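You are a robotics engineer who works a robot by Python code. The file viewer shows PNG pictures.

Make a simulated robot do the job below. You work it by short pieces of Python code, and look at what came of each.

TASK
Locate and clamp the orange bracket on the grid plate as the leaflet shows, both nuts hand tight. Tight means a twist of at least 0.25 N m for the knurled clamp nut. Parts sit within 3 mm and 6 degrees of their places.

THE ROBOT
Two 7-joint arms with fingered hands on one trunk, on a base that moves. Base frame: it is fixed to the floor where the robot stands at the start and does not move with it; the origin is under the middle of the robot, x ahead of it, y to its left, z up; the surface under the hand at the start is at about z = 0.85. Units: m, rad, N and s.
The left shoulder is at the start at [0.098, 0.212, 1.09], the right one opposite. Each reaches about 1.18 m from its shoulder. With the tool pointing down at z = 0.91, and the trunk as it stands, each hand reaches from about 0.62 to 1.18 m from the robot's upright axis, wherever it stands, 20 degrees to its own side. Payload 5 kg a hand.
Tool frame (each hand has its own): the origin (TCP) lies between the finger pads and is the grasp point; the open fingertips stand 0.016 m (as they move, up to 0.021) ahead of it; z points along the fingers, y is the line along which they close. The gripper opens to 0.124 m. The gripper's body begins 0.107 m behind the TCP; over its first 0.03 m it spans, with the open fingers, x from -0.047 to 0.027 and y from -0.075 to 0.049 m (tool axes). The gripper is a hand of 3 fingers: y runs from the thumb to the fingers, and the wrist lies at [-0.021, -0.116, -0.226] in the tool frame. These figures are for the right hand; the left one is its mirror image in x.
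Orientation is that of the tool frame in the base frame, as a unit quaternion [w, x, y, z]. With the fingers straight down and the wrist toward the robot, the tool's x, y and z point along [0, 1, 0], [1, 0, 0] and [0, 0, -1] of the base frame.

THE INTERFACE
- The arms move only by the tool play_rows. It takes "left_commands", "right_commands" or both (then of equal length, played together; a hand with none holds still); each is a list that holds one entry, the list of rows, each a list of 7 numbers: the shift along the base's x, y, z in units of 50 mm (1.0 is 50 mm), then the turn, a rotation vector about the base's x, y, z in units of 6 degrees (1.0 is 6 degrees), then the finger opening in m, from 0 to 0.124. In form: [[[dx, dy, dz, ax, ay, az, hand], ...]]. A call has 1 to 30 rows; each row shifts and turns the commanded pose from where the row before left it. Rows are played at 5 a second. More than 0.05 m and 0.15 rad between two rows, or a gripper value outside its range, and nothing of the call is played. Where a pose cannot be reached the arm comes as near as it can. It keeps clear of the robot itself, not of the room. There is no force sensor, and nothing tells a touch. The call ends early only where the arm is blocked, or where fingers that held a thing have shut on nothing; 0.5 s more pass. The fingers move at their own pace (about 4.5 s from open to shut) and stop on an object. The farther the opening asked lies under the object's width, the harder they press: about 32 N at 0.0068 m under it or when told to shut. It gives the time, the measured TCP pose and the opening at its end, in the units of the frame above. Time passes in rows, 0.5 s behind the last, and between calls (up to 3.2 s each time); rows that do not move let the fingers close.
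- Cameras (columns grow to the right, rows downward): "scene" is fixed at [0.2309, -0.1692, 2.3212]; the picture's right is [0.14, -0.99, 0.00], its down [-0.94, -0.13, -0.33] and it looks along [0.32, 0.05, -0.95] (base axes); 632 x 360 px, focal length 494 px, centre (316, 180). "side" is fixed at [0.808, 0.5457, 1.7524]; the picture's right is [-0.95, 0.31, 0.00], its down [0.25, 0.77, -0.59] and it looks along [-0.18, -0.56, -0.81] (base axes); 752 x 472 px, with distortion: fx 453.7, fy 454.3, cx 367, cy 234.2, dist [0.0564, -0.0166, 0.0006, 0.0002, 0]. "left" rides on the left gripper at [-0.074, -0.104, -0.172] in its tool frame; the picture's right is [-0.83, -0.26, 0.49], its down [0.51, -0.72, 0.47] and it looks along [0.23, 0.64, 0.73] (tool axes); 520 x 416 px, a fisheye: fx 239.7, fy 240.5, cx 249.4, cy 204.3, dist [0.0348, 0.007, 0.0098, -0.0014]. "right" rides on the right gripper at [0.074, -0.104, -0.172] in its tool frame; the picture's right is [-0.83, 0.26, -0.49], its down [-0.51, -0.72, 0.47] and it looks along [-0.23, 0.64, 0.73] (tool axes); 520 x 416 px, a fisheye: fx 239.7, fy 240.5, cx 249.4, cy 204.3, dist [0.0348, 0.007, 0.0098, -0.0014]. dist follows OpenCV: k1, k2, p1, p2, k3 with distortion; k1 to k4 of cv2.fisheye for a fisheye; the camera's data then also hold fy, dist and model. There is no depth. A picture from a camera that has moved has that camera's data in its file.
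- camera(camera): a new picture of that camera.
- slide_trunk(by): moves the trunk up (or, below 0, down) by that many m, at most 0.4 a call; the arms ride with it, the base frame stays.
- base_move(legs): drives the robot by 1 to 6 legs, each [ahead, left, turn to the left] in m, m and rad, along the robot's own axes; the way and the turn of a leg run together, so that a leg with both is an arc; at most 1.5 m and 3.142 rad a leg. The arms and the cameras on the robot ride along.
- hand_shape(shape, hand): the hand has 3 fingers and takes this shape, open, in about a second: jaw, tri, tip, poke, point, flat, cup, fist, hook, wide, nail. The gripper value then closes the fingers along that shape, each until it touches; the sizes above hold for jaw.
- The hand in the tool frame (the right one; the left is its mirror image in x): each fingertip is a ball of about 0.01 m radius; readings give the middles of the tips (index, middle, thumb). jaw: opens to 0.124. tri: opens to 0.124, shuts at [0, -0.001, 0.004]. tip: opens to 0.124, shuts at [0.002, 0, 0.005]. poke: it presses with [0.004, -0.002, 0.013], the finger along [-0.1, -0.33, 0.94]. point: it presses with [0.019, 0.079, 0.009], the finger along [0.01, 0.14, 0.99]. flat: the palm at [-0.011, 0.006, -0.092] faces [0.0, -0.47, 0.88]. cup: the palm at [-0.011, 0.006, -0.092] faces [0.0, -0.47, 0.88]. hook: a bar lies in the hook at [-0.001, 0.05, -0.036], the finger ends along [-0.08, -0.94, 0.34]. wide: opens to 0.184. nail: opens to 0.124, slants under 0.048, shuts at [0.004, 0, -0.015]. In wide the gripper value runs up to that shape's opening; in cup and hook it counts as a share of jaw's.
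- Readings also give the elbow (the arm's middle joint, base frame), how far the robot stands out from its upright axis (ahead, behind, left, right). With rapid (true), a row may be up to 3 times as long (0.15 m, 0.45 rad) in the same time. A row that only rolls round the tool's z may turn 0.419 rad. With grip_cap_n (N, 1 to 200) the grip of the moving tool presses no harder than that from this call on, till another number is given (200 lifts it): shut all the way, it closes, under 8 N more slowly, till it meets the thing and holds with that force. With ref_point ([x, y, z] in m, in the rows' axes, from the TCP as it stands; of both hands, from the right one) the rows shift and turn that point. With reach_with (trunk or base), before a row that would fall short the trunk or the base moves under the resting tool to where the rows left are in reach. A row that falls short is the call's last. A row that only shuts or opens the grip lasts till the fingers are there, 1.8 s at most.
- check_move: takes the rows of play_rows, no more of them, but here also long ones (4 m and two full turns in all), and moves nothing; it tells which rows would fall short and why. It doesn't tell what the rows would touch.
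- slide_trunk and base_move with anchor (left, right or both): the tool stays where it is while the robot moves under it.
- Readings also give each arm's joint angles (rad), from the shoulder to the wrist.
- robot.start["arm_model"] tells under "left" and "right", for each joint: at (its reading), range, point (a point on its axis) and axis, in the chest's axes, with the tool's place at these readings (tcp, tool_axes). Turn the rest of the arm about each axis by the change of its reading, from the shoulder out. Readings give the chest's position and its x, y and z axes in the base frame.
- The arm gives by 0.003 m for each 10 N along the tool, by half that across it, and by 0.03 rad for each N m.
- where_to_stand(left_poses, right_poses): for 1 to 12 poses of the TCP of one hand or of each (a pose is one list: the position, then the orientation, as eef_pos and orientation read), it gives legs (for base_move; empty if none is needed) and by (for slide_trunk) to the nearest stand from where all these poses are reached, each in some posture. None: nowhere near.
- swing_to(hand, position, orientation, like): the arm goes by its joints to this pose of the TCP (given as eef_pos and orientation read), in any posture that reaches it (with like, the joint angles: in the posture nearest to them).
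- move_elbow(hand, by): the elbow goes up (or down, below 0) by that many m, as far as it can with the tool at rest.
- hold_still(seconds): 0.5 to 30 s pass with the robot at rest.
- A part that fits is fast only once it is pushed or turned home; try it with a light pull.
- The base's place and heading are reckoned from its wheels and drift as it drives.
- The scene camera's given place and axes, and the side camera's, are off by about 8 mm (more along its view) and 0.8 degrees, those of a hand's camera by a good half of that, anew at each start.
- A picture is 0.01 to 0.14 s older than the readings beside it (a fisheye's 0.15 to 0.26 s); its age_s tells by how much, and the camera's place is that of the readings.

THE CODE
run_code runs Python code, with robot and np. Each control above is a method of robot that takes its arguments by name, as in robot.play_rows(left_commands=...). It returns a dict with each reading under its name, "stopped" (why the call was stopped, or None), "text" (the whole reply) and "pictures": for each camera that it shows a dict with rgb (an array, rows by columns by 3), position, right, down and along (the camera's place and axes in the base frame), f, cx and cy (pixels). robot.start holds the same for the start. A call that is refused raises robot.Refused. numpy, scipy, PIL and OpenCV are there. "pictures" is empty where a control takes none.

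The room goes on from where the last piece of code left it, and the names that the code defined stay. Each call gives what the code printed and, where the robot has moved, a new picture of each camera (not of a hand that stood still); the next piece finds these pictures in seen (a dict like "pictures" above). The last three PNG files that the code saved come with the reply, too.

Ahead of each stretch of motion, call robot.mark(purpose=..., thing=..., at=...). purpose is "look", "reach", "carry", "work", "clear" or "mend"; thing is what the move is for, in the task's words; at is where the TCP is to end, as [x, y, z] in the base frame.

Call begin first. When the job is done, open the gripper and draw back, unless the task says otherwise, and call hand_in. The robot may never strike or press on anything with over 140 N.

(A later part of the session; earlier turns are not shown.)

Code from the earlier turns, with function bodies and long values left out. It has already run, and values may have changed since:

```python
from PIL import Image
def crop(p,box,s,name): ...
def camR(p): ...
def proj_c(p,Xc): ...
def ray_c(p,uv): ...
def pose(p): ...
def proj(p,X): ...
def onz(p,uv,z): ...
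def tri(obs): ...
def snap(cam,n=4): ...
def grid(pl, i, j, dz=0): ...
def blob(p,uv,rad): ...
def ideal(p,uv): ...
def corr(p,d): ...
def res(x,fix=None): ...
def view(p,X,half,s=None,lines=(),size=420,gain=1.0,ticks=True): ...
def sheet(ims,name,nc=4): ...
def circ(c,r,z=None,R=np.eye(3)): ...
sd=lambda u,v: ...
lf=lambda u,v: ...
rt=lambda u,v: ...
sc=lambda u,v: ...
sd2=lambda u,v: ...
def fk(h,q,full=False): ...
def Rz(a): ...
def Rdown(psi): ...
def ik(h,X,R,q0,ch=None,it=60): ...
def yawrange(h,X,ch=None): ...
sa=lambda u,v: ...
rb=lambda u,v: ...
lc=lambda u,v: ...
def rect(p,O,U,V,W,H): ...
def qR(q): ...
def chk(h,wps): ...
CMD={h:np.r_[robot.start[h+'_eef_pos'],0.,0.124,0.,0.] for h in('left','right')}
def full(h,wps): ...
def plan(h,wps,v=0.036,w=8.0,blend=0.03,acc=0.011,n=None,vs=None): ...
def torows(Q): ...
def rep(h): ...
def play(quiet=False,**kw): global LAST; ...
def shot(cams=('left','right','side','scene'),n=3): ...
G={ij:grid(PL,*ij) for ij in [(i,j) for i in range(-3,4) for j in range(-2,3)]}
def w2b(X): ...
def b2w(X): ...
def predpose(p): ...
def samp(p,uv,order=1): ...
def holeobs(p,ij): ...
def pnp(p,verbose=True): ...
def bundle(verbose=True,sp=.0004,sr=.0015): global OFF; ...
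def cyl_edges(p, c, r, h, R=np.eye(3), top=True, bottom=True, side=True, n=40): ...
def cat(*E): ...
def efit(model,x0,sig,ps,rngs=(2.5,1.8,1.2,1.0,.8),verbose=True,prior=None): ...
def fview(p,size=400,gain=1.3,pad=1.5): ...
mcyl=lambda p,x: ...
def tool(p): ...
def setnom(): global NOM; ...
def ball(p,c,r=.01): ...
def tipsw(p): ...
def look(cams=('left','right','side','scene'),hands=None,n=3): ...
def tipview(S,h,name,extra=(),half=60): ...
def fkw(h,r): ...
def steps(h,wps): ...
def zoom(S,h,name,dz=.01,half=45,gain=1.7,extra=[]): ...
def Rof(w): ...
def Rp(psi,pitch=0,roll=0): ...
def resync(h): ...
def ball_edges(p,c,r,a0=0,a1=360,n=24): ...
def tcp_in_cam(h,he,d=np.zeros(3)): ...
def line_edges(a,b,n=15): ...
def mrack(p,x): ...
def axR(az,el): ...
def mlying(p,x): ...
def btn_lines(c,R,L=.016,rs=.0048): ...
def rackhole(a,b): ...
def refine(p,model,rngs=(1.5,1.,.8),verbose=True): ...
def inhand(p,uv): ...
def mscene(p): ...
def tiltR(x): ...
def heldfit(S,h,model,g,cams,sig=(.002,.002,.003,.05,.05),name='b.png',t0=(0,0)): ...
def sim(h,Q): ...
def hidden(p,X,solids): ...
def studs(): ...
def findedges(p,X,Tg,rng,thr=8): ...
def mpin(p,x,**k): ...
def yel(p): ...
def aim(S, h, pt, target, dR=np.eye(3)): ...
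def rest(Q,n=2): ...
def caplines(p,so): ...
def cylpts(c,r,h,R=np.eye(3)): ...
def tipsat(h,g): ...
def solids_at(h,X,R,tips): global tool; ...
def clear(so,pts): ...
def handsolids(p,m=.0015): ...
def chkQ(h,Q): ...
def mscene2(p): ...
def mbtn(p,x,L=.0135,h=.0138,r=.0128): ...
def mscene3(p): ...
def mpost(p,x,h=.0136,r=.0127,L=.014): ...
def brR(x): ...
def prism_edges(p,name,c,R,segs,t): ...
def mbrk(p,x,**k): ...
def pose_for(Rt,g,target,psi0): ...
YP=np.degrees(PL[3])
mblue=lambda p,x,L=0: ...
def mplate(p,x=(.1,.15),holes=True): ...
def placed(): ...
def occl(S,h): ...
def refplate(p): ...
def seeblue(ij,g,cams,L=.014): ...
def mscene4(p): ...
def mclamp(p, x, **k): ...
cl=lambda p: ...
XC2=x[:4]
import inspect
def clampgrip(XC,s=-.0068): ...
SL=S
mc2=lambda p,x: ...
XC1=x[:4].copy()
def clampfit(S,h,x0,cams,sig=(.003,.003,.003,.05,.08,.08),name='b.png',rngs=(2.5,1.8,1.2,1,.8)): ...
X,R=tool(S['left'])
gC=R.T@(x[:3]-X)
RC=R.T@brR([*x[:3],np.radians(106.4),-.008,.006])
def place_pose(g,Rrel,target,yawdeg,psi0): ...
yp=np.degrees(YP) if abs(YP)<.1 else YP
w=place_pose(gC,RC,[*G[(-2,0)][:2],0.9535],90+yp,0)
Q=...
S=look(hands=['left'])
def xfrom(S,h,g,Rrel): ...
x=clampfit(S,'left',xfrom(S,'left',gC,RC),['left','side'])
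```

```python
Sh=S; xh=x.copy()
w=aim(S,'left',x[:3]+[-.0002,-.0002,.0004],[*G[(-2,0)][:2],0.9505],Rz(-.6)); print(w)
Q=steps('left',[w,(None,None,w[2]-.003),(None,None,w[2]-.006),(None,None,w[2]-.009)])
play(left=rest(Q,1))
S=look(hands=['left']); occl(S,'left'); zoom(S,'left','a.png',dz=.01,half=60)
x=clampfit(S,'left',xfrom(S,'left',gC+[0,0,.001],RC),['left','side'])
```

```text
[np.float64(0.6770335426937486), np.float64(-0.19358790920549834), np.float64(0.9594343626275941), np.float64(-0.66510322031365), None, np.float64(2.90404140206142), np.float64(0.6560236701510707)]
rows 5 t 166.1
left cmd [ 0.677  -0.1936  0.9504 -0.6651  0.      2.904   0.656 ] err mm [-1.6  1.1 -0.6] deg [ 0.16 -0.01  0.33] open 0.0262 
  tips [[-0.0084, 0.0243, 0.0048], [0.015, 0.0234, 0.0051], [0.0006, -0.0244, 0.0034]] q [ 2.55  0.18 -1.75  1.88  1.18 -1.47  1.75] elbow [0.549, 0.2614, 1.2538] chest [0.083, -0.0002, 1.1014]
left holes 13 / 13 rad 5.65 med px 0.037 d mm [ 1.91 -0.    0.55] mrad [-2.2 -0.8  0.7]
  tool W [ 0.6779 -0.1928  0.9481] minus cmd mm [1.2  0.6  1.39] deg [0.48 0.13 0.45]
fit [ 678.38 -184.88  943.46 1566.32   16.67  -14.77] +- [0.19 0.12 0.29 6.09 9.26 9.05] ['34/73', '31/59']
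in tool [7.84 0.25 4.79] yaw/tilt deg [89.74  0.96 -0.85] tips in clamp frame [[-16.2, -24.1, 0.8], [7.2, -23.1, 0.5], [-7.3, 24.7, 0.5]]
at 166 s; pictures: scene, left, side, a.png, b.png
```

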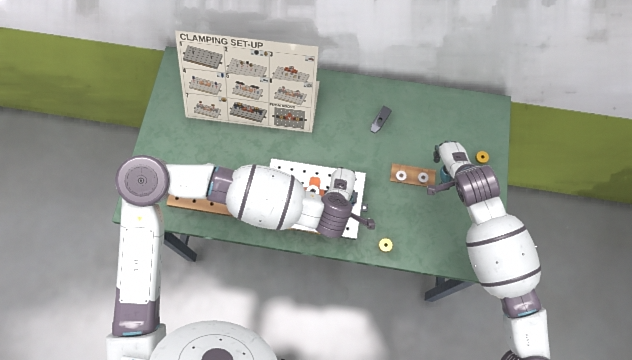

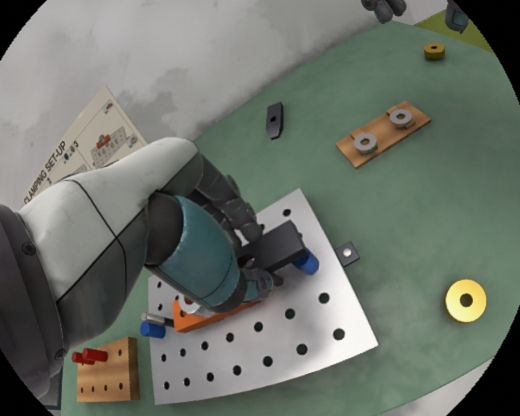

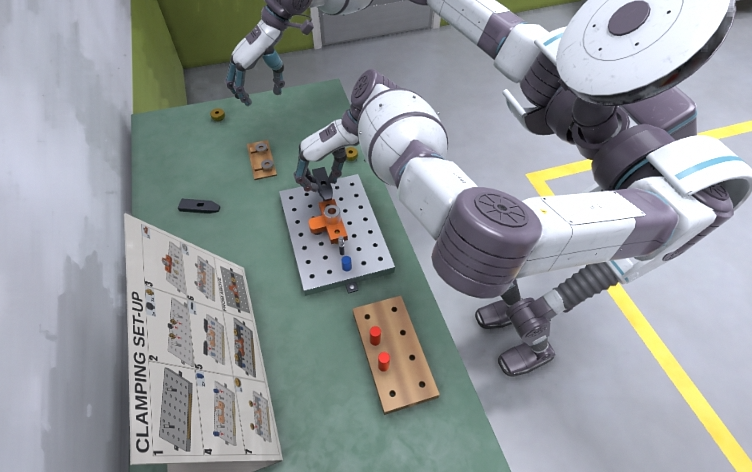

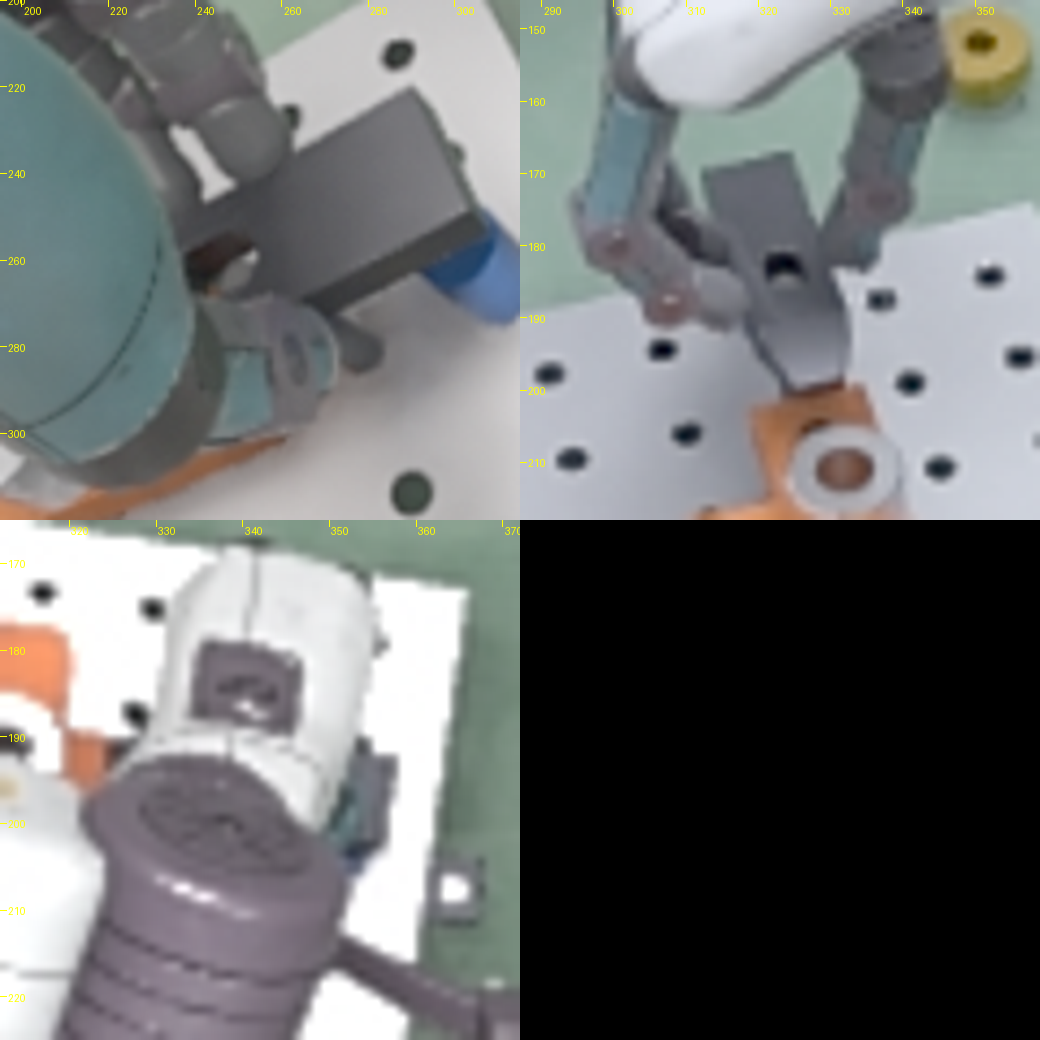

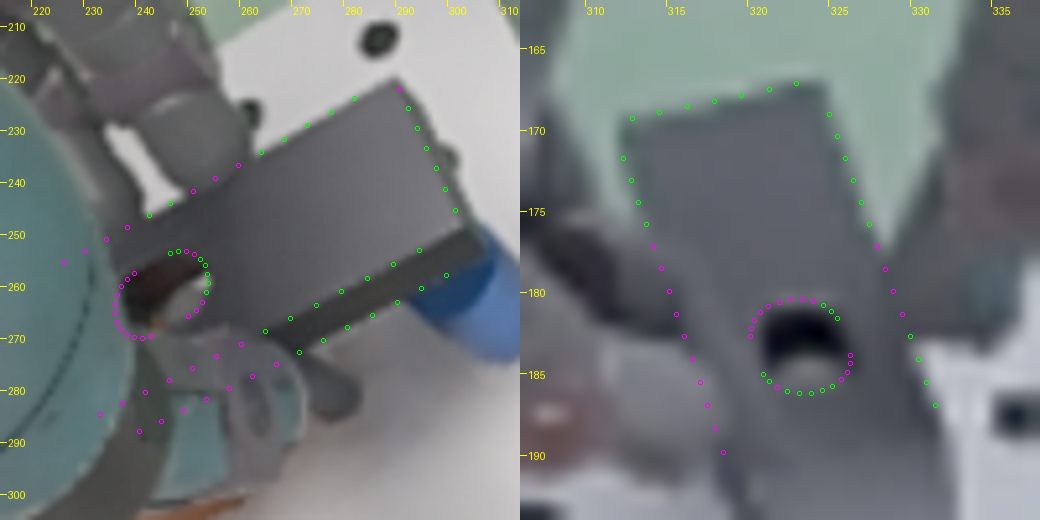

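```python
Q=plan('left',[(0.6768,-0.1938,0.929,-0.9),(None,None,0.9252)],vs=[.008,.003],blend=.001,acc=.005)
play(left=rest(Q,2))
S=look(hands=['left']); occl(S,'left'); zoom(S,'left','a.png',dz=.01,half=60)
x=clampfit(S,'left',xfrom(S,'left',gC+[0,0,.001],RC),['left','side'])
```

```text
rows 8 t 167.8
left cmd [ 0.6768 -0.1938  0.9252 -0.9     0.      2.904   0.656 ] err mm [ 0.9  0.  -0.3] deg [0.26 0.07 0.16] open 0.0262 
  tips [[-0.0084, 0.0243, 0.0048], [0.015, 0.0234, 0.0051], [0.0006, -0.0244, 0.0034]] q [ 2.53  0.17 -1.78  1.89  1.14 -1.45  1.77] elbow [0.5504, 0.2615, 1.2407] chest [0.0826, -0.0002, 1.1021]
left holes 15 / 15 rad 5.59 med px 0.069 d mm [1.4  0.73 0.12] mrad [-1.9 -0.1  0.4]
  tool W [ 0.6779 -0.1932  0.9219] minus cmd mm [1.49 0.44 0.45] deg [0.42 0.16 0.25]
fit [ 678.35 -185.44  917.87 1557.59   -0.33    8.04] +- [ 0.19  0.13  0.35  6.19 11.16  9.87] ['30/73', '27/59']
in tool [7.67 0.13 4.19] yaw/tilt deg [89.24 -0.02  0.46] tips in clamp frame [[-16.0, -24.2, 0.4], [7.4, -23.3, 0.5], [-7.1, 24.5, -0.7]]
at 168 s; pictures: scene, left, side, a.png, b.png
```

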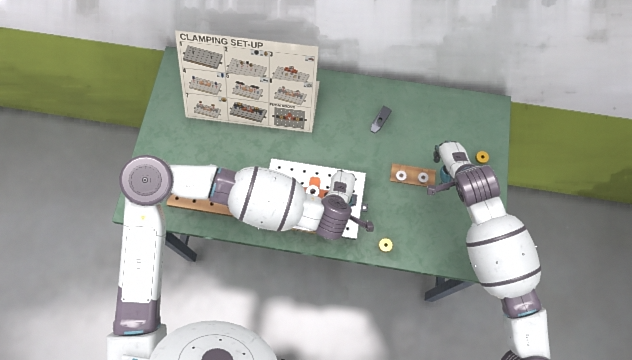

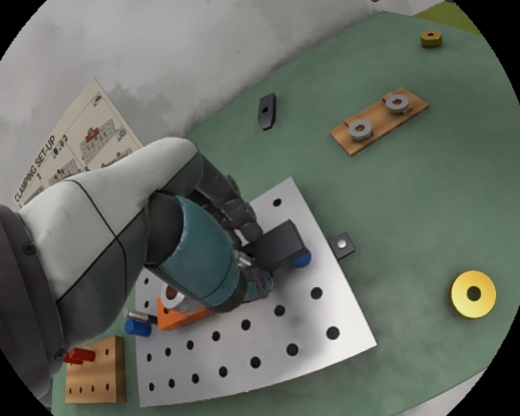

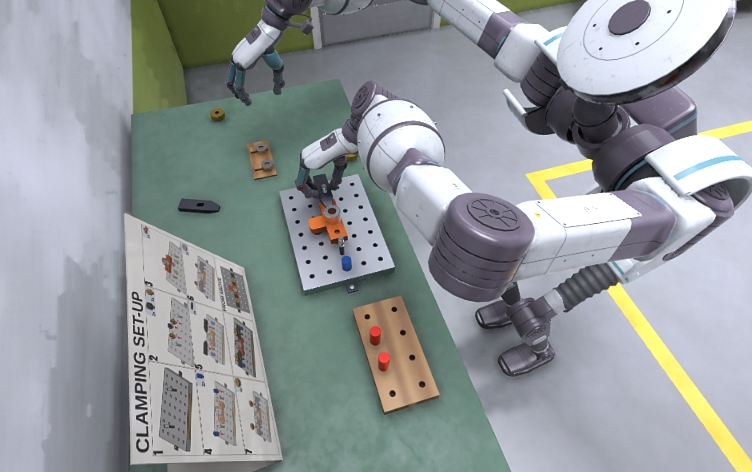

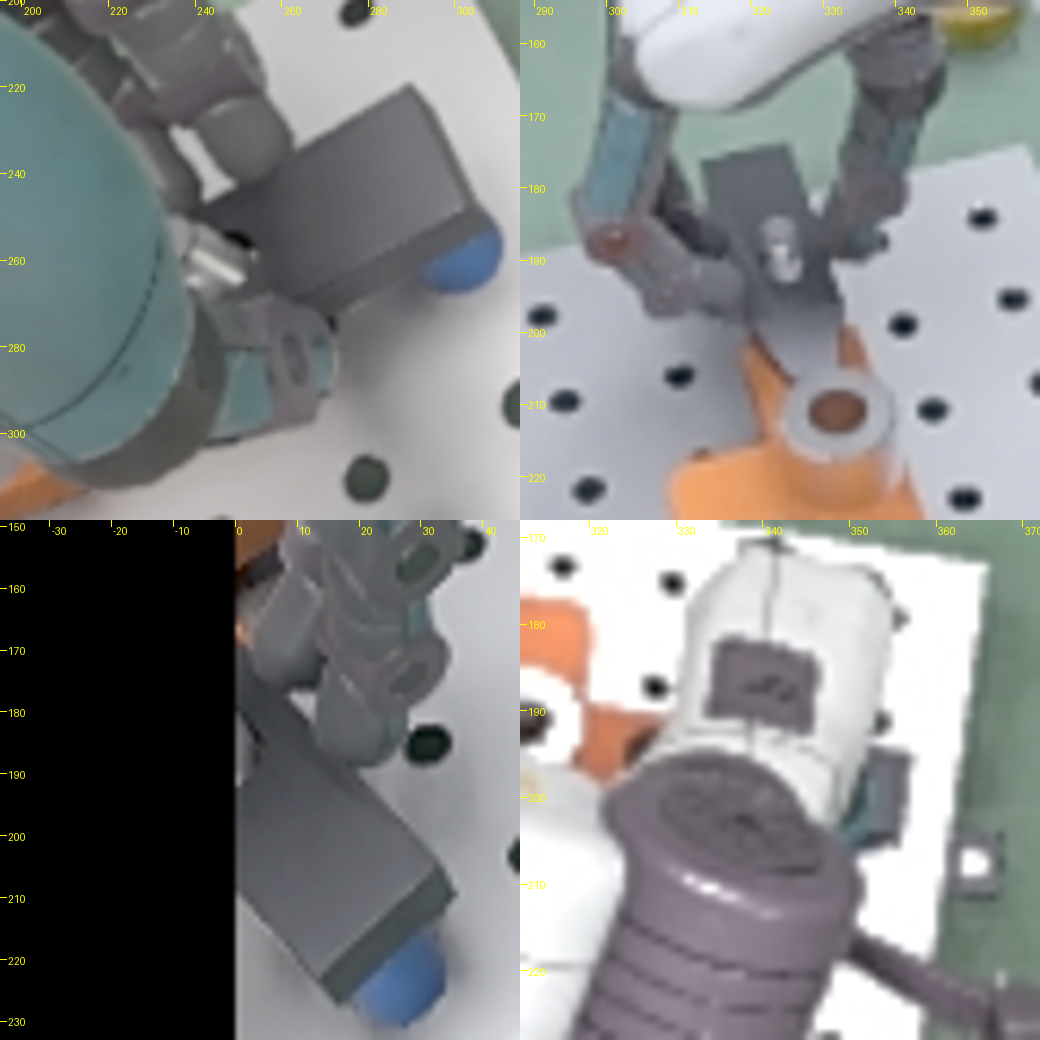

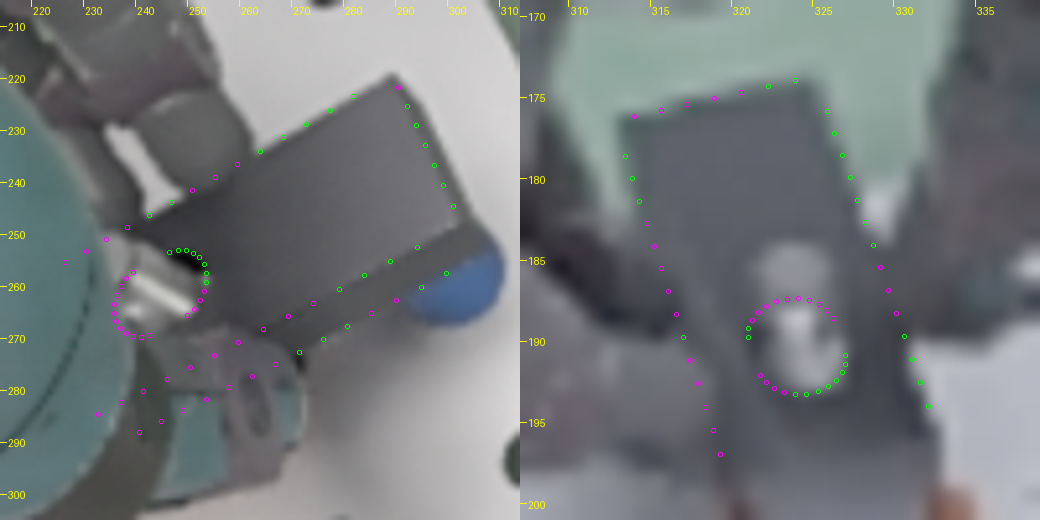

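```python
Sc1=S; XCR=x.copy()
N1=np.array([0.566,-0.343,0.865]);N2=np.array([0.8943,-0.620,0.865]);W1=np.array([0.7929,-0.369,0.865]);W2=np.array([0.7968,-0.4376,0.865])
sheet([view(S['left'],N1,36,size=480,gain=1.3),view(S['right'],N1,30,size=480,gain=1.3),view(Sh['side'],N1,14,size=480,gain=1.6),view(S['left'],N2,18,size=480,gain=1.8),view(S['side'],N2,14,size=480,gain=1.8),view(S['scene'],N2,13,size=480,gain=1.3)],'a.png',3)
sheet([view(S['left'],(W1+W2)/2,54,size=720,gain=1.5),view(S['right'],(W1+W2)/2,54,size=720,gain=1.5),view(S['side'],(W1+W2)/2,24,size=720,gain=1.5),view(S['scene'],(W1+W2)/2,28,size=720,gain=1.2)],'b.png',2)
```

```text
at 168 s; pictures: a.png, b.png
```

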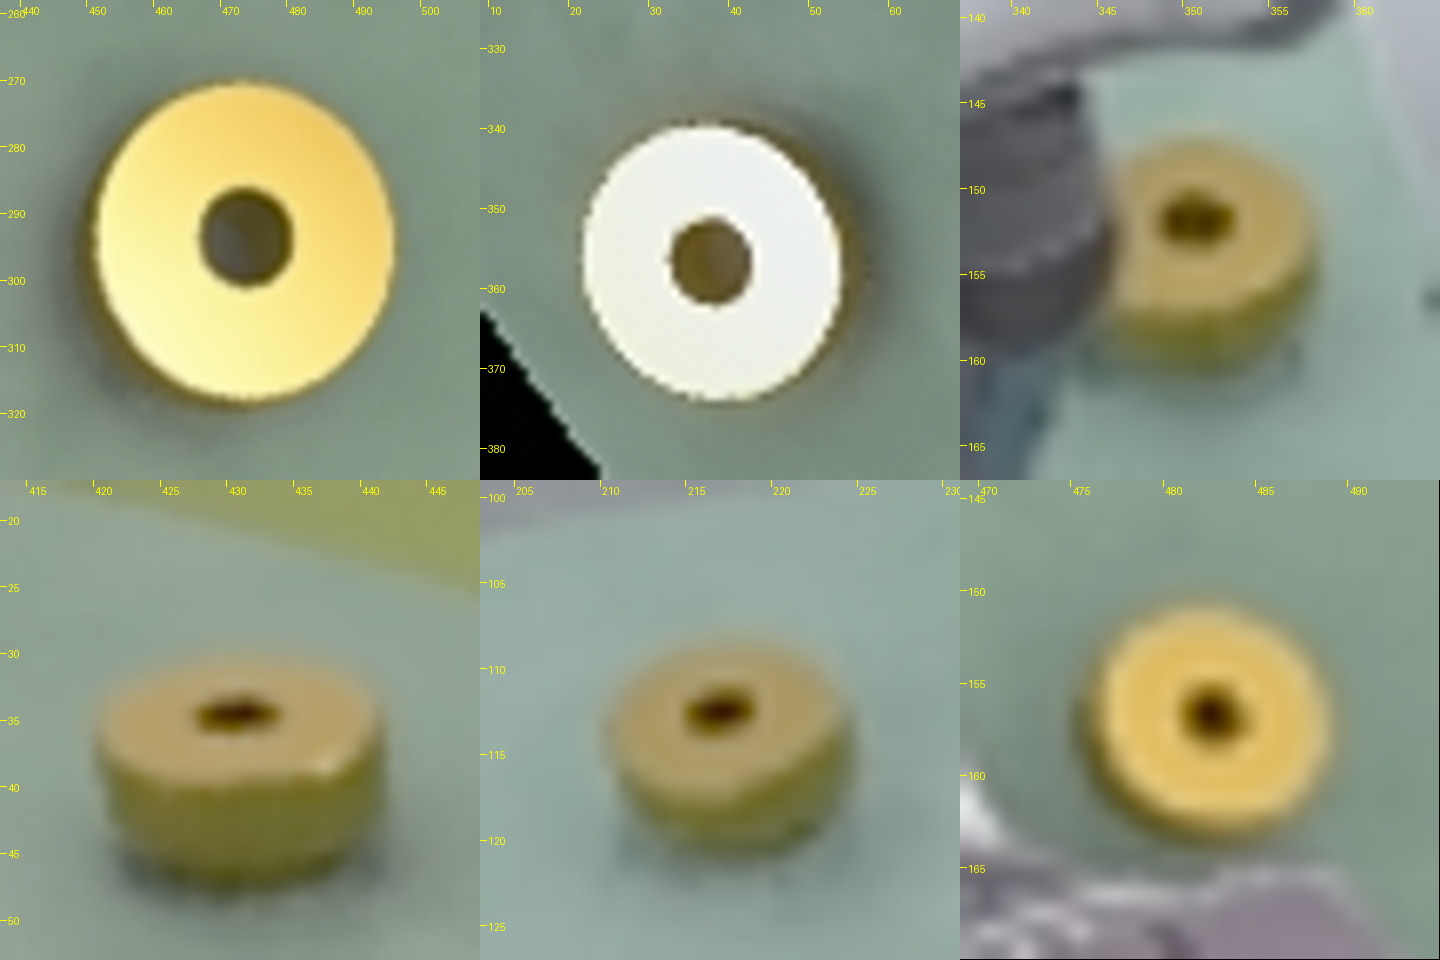

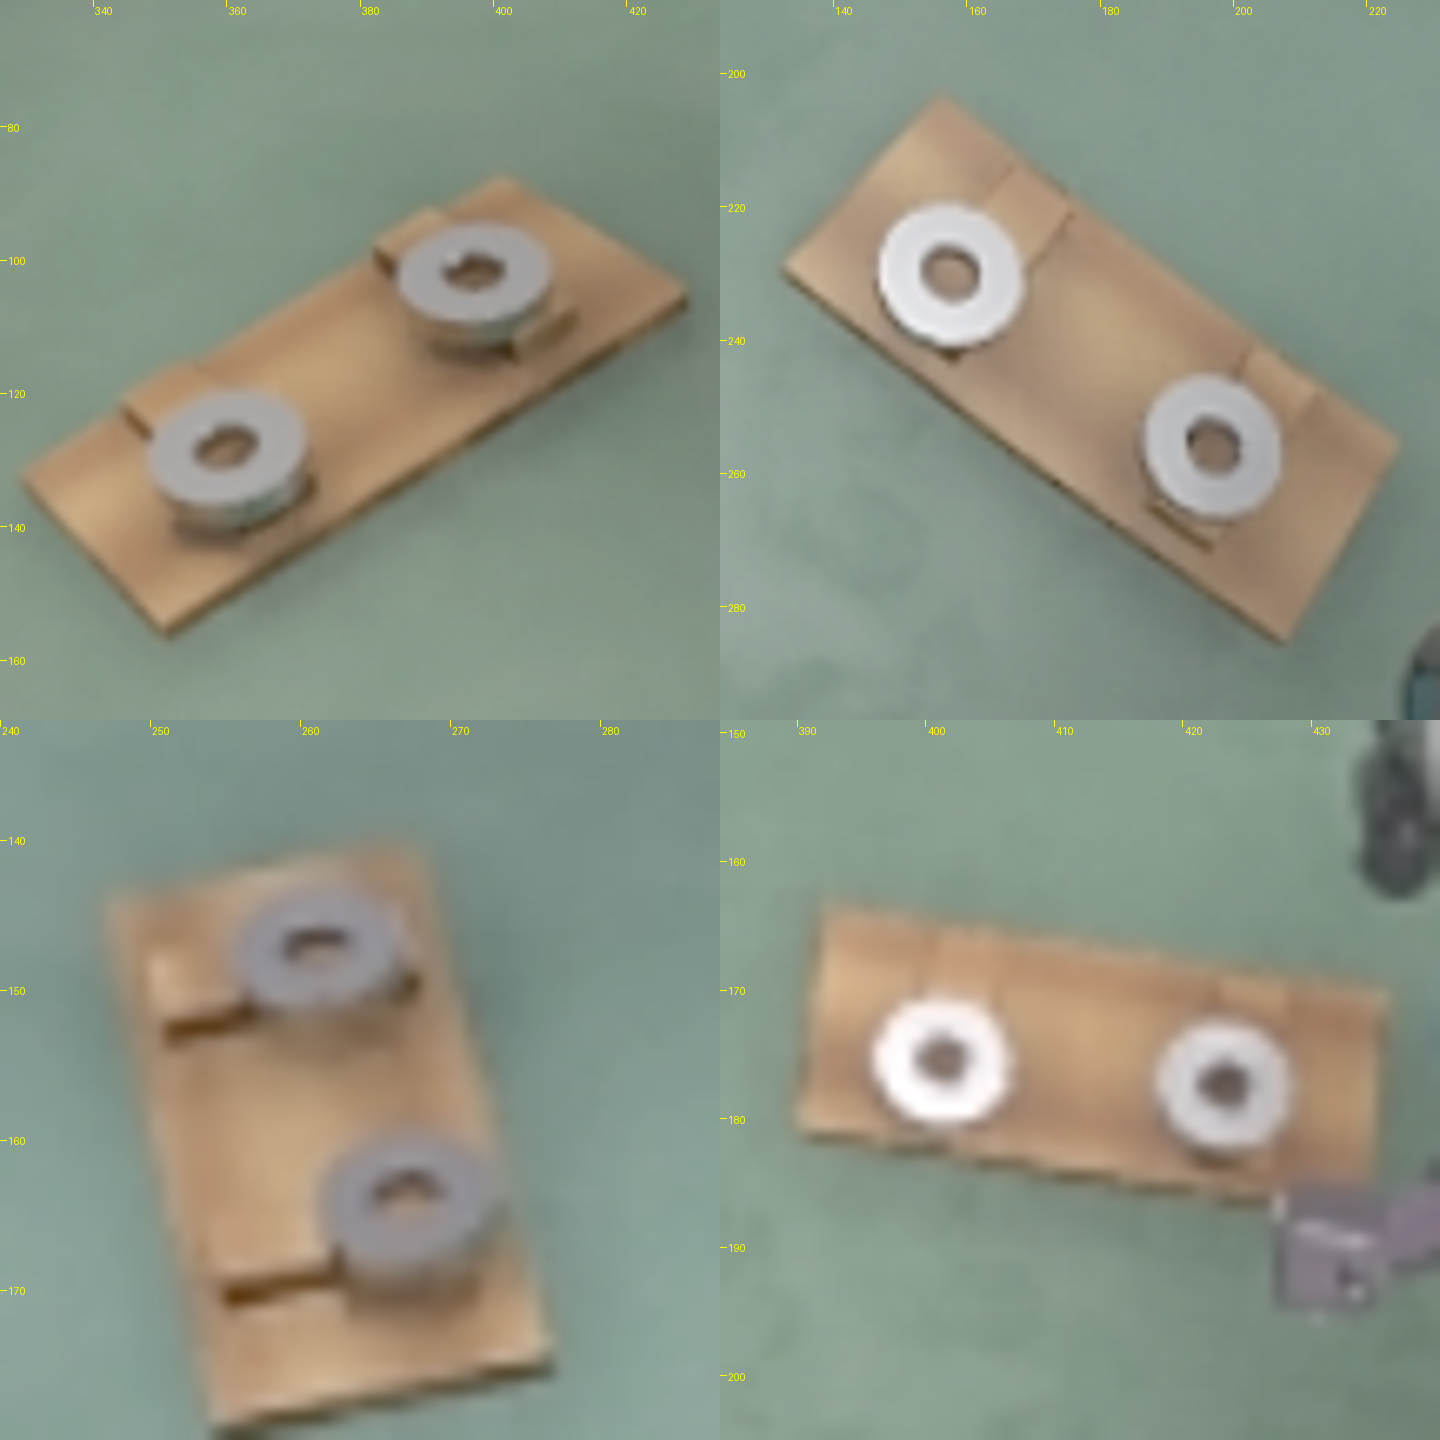

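```python
def mring(p,c,r,h,ri,t=(0,0),bottom=True,side=True):
    R=tiltR(t); p['self']=[]
    return cat(cyl_edges(p,c,r,h,R,bottom=bottom,side=side),cyl_edges(p,c,ri,h,R,bottom=False,side=False,n=24))
mr=lambda p,x:mring(p,x[:3],x[3],x[4],x[5],bottom=p.get('bot',True),side=False)
def C(p,bot=True): q=cl(p); q['bot']=bot; return q
ims=[];FIT={}
for nm,X0,d0,ps in(('W1',W1+[0,0,.002],(.016,.007,.0065),[C(S['left']),C(Sh['left']),C(S['right'],False),C(S['side'],False)]),('W2',W2+[0,0,.002],(.016,.007,.0065),[C(S['left']),C(Sh['left']),C(S['right'],False),C(S['side'],False)]),
    ('N1',N1+[0,0,.003],(.019,.02,.006),[C(S['left'],False),C(Sh['left'],False),C(S['right'],False),C(SL['side'])]),('N2',N2+[0,0,.003],(.019,.02,.006),[C(S['left']),C(Sh['left']),C(S['scene'],False),C(S['side'])])):
    x=efit(mr,[*X0,*d0],[.005,.005,.005,.003,.004,.002],ps,rngs=(3,2.5,1.8,1.2,1,.8)); FIT[nm]=x; ims+=[fview(p,360,1.4,1.3) for p in ps]
sheet(ims,'a.png',4)
def px(x,y,x0,y0,half,size=720): return np.array([x0+x*2*half/size,y0+y*2*half/size])
def org(p,X,half): uv=proj(p,X)[0]; return int(round(uv[0]-half)),int(round(uv[1]-half)),half
c=(W1+W2)/2; oL,oR,oS=org(S['left'],c,54),org(S['right'],c,54),org(S['side'],c,24)
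for a,b,s_ in (((19,472),(222,89),(213,706)),((167,627),(60,265),(553,633)),((691,291),(566,641),(416,115)),((503,172),(683,441),(100,172))):
    try: print(tri([S['left'],S['right'],S['side']],[px(*a,*oL),px(*b,*oR),px(*s_,*oS)]))
    except Exception as e: print(tri(list(zip([S['left'],S['right'],S['side']],[px(*a,*oL),px(*b,*oR),px(*s_,*oS)]))))
```

```text
fit [ 792.95 -368.75  866.47   15.98   -0.1     6.4 ] +- [0.16 0.09 0.2  0.06 0.17 0.09] ['78/84', '82/84', '29/64', '52/64']
fit [ 796.96 -437.68  866.05   15.95    5.96    6.11] +- [0.18 0.16 0.21 0.07 0.21 0.1 ] ['74/84', '74/84', '37/64', '53/64']
fit [ 565.91 -343.25  868.09   19.13   23.22    6.13] +- [0.03 0.08 0.22 0.03 0.57 0.04] ['64/64', '64/64', '14/64', '78/84']
fit [ 896.22 -620.76  865.05   19.32   17.95    5.37] +- [0.24 0.27 0.23 0.14 0.28 0.14] ['68/84', '63/84', '64/64', '49/84']
(array([ 0.8354, -0.3382,  0.8523]), array([ 0.0411,  0.0374,  0.0146, -0.0616,  0.0056, -0.0263]))
(array([ 0.7744, -0.3374,  0.8528]), array([-0.1136,  0.0757,  0.1318,  0.0343,  0.1165, -0.1056]))
(array([ 0.7734, -0.4775,  0.8516]), array([ 0.4426, -0.1831, -0.0823, -0.3467,  0.066 ,  0.4399]))
(array([ 0.833 , -0.4784,  0.8529]), array([ 0.4092, -0.2045, -0.1113, -0.2976,  0.0223,  0.3788]))
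at 168 s; pictures: a.png
```

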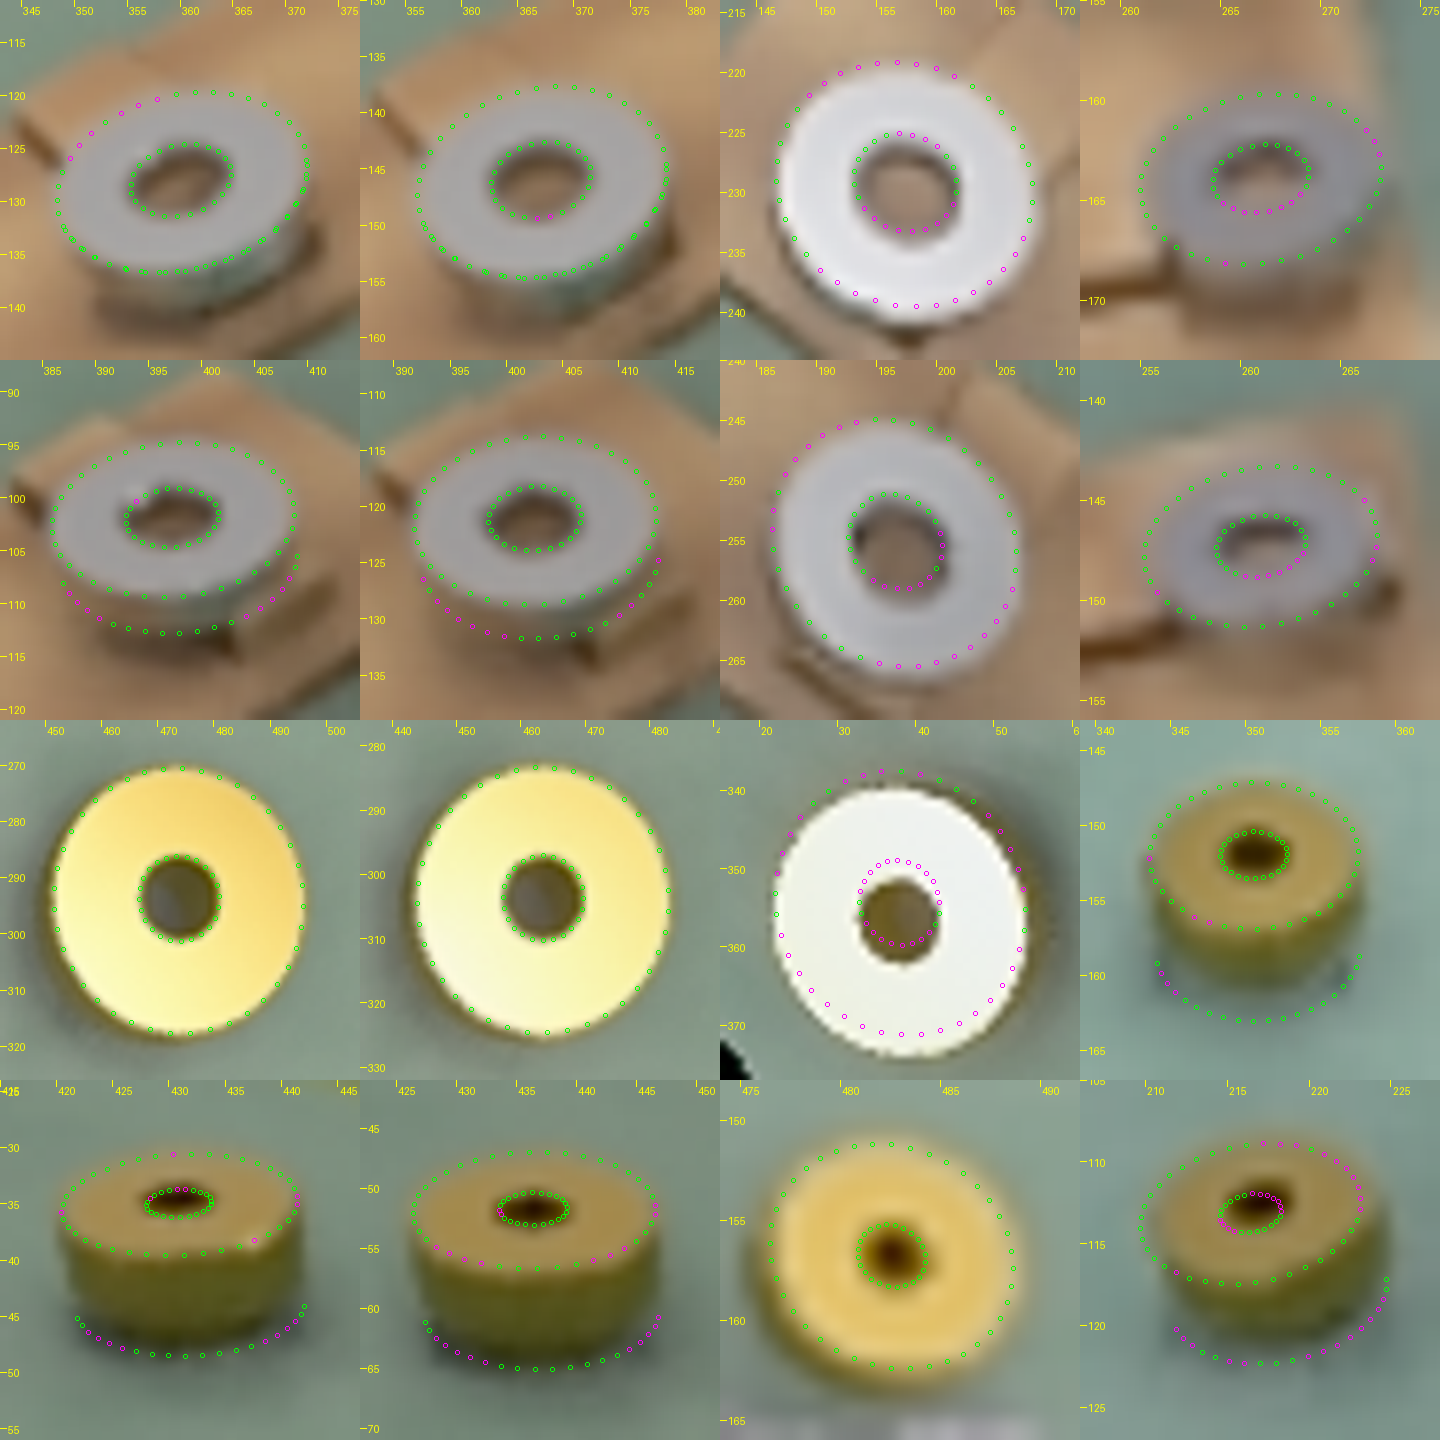

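```python
sheet([Image.fromarray(S['scene']['rgb']).resize((1264,720),Image.BICUBIC),Image.fromarray(S['side']['rgb']).crop((0,0,632,360)).resize((1264,720),Image.BICUBIC)],'a.png',1)
sheet([Image.fromarray(S['left']['rgb']).resize((780,624),Image.BICUBIC),Image.fromarray(S['right']['rgb']).resize((780,624),Image.BICUBIC)],'b.png',2)
```

```text
at 168 s; pictures: a.png, b.png
```

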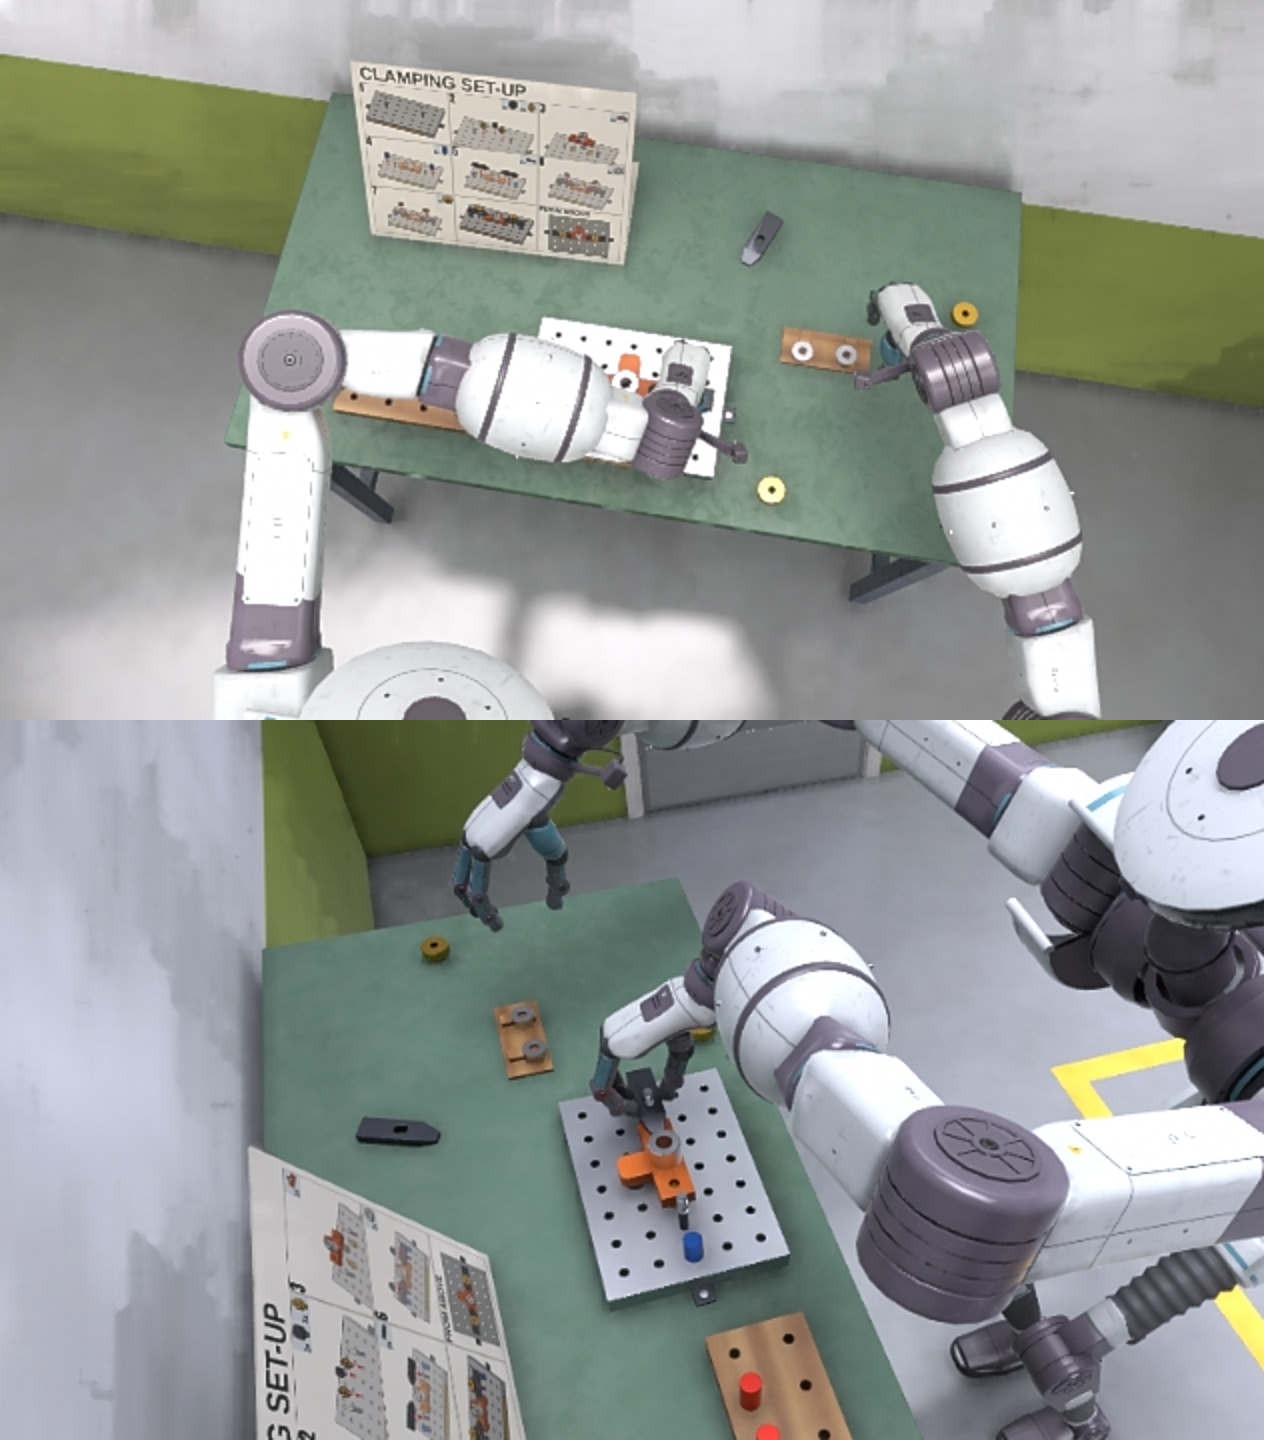

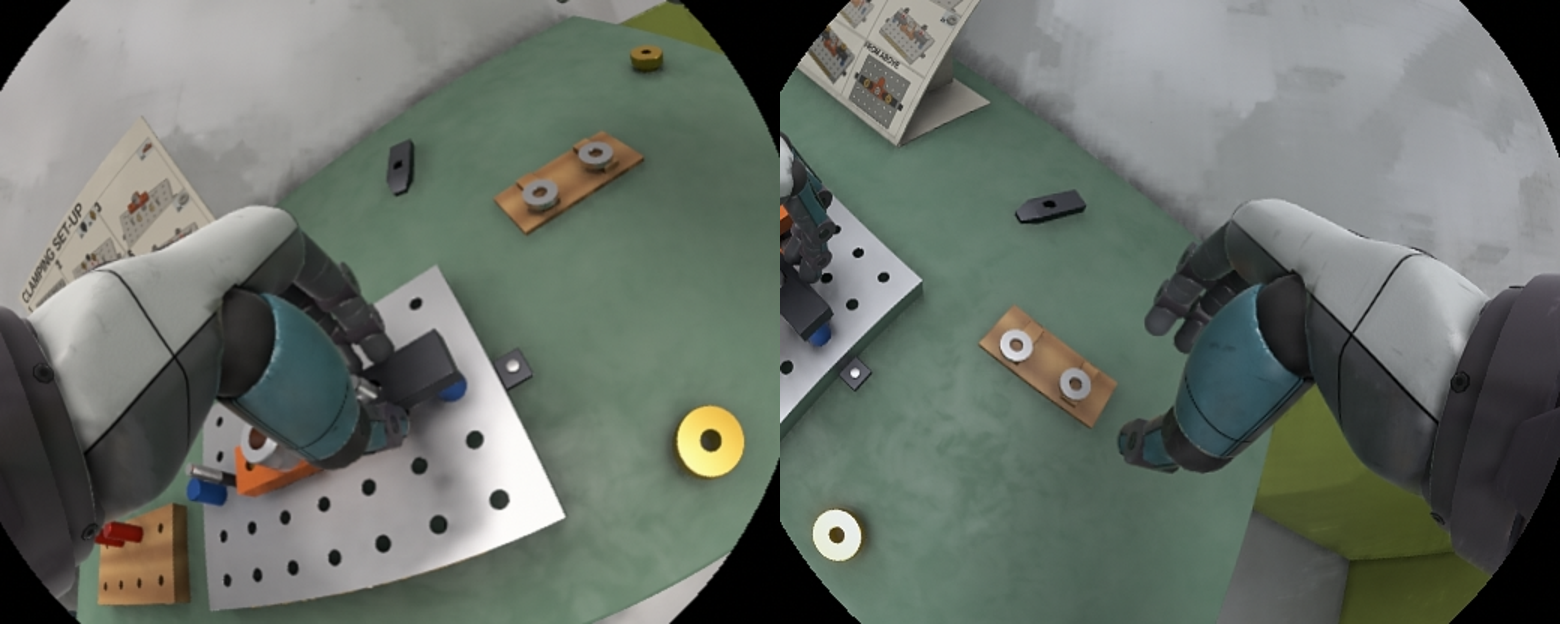

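```python
print('table far',onz(S['scene'],np.array([[1021,193],[332,94]])/2,.847),onz(S['side'],np.array([[262,950-720]])/2,.847))
print('wall foot',onz(S['scene'],np.array([[1020,370],[1260,402],[5,213],[275,254]])/2,0),onz(S['side'],np.array([[368,858-720],[373,925-720]])/2,0))
LC=tri([(S['scene'],np.array([637,94])/2),(S['side'],np.array([249,1146-720])/2),(S['left'],np.array([144,116])/1.5)]); print('leaflet corner',LC)
gg=w2b(clampgrip(XC2,-.0075)); gg[2]=.867
for psi in(-90,-100,-113):
    R=Rp(psi,2.3); print(psi,'cam',gg+R@[.074,-.104,-.172],'wrist',gg+R@[-.021,-.116,-.226])
Q=plan('right',[(gg[0]-.02,gg[1]-.025,0.96,-110,0.05,2.3,0),(gg[0],gg[1],0.895,-113.1),(None,None,.867)],blend=[(.05,.04),0.001])
o=sim('right',Q); print(len(Q),o[::2].round(3)); chkQ('right',Q)
print(np.array([q[:3]+Rof(q)@[.074,-.104,-.172] for q in Q]).max(0))
```

```text
table far [[ 1.1396 -0.7118  0.847 ]
 [ 1.1541  0.4848  0.847 ]] [[ 1.1386 -0.7085  0.847 ]]
wall foot [[ 1.1589 -1.0271  0.    ]
 [ 1.1636 -1.6157  0.    ]
 [ 1.1986  1.6156  0.    ]
 [ 1.1898  0.8872  0.    ]] [[ 1.1292 -2.2596  0.    ]
 [ 1.1439 -1.9173  0.    ]]
leaflet corner (array([ 1.0563, -0.0675,  1.1094]), array([ 0.8637,  0.1879,  0.204 ,  0.9057, -0.4994, -0.6529]))
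-90 cam [ 1.0587 -0.1745  1.0347] wrist [ 0.9637 -0.1603  1.0882]
-100 cam [ 1.0768 -0.189   1.0347] wrist [ 0.9857 -0.1586  1.0882]
-113 cam [ 1.0961 -0.2122  1.0347] wrist [ 1.0142 -0.1621  1.0882]
elbow/wrist/err [[0.251, -0.664, 1.141, 0.648, -0.497, 1.246, 0.0], [0.451, -0.523, 1.186, 0.813, -0.268, 1.206, 0.0], [0.578, -0.238, 1.102, 1.014, -0.162, 1.088, 0.0]] min elbow z 1.102 q [ 2.24  0.13 -1.82  0.39 -1.89  1.92 -1.01]
23 [[ 0.251 -0.664  1.141  0.648 -0.497  1.246  0.   ]
 [ 0.26  -0.661  1.144  0.653 -0.482  1.243  0.   ]
 [ 0.29  -0.647  1.154  0.672 -0.438  1.236  0.   ]
 [ 0.333 -0.624  1.166  0.702 -0.386  1.227  0.   ]
 [ 0.381 -0.59   1.178  0.741 -0.336  1.219  0.   ]
 [ 0.428 -0.548  1.185  0.788 -0.289  1.21   0.   ]
 [ 0.473 -0.496  1.185  0.841 -0.249  1.202  0.   ]
 [ 0.514 -0.435  1.179  0.899 -0.217  1.193  0.   ]
 [ 0.546 -0.369  1.168  0.953 -0.195  1.185  0.   ]
 [ 0.568 -0.292  1.148  0.996 -0.177  1.157  0.   ]
 [ 0.577 -0.238  1.113  1.014 -0.162  1.108  0.   ]
 [ 0.578 -0.238  1.102  1.014 -0.162  1.088  0.   ]]
right hand would fall short: row 18, 19, 20 (row 18: the arm would meet the other arm; short by 0.025 m and 0.07 rad; the last pose is in reach with the trunk moved by -0.1 m; with reach_with the robot looks for a place from which the rows are in reach)
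right fingertips at the last pose, as now bent (base frame): [[0.978, -0.326, 0.864], [0.955, -0.316, 0.864], [1.001, -0.248, 0.863]]
[ 1.0962 -0.2124  1.192 ]
at 168 s; pictures: scene, side
```

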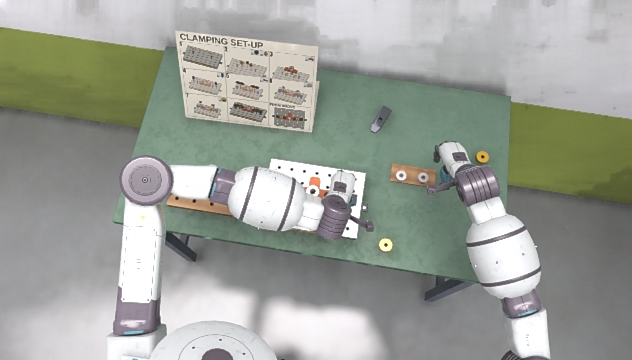

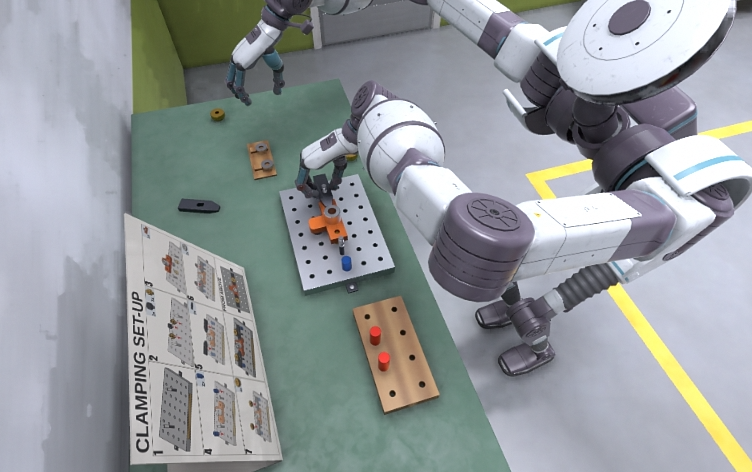

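```python
def delay(Q,n): return np.vstack([Q[:1]]*n+[Q])
def chk2(QL,QR):
    N=max(len(QL),len(QR)); QL=rest(QL,N-len(QL)); QR=rest(QR,N-len(QR)); idx=np.unique(np.linspace(0,N-1,min(N,30)).round().astype(int))
    r=robot.check_move(left_commands=[torows(QL[idx])],right_commands=[torows(QR[idx])]); print(r['text'])
c0=CMD['left'].copy(); CMD['left'][4]=0.046
QL=plan('left',[(None,None,0.99),(0.68,0.30,1.0,-20,0.05,0,0)],blend=[(.03,.08)],v=.042)
CMD['left']=c0
QR=delay(plan('right',[(gg[0]-.022,gg[1]-.025,0.96,-108,0.05,2.3,0),(gg[0]-.0015,gg[1]-.0005,0.895,-113.1)],blend=[(.05,.04)]),5)
print(len(QL),len(QR)); chk2(QL,QR)
print(robot.start['arm_model']['right'])
```

```text
20 27
every row is in reach
left fingertips at the last pose, as now bent (base frame): [[0.7, 0.284, 0.994], [0.708, 0.306, 0.994], [0.657, 0.308, 0.995]]
right fingertips at the last pose, as now bent (base frame): [[0.976, -0.326, 0.892], [0.953, -0.316, 0.892], [0.999, -0.249, 0.89]]
{'at': [2.09544, 0.8512, -0.7203, 2.07729, -1.89316, 1.98618, -2.19039], 'range': [[-1.15192, 2.96706], [-0.40143, 2.56563], [-2.56563, 2.56563], [0.03491, 2.51327], [-2.86234, 2.86234], [-2.00713, 2.00713], [-3.00197, 3.00197]], 'point': [[0.02, -0.128, 0.0], [0.02, -0.2117, 0.0], [0.1019, -0.3197, 0.0474], [0.2948, -0.5559, 0.1902], [0.281, -0.4667, 0.3047], [0.2118, -0.243, 0.4927], [0.2644, -0.243, 0.4766]], 'axis': [[0.0, -1.0, 0.0], [0.5009, 0.0, -0.8655], [0.5704, -0.7521, 0.3301], [-0.8196, -0.4954, 0.2877], [-0.2305, 0.745, 0.626], [-0.2378, 0.5807, -0.7786], [0.9564, -0.0001, -0.2922]], 'slides': [False, False, False, False, False, False, False], 'tcp': [0.4381, -0.2217, 0.3783], 'tool_axes': [[0.0001, 1.0, -0.0001], [0.8089, 0.0, 0.588], [0.588, -0.0001, -0.8089]]}
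at 168 s; pictures: scene, side
```

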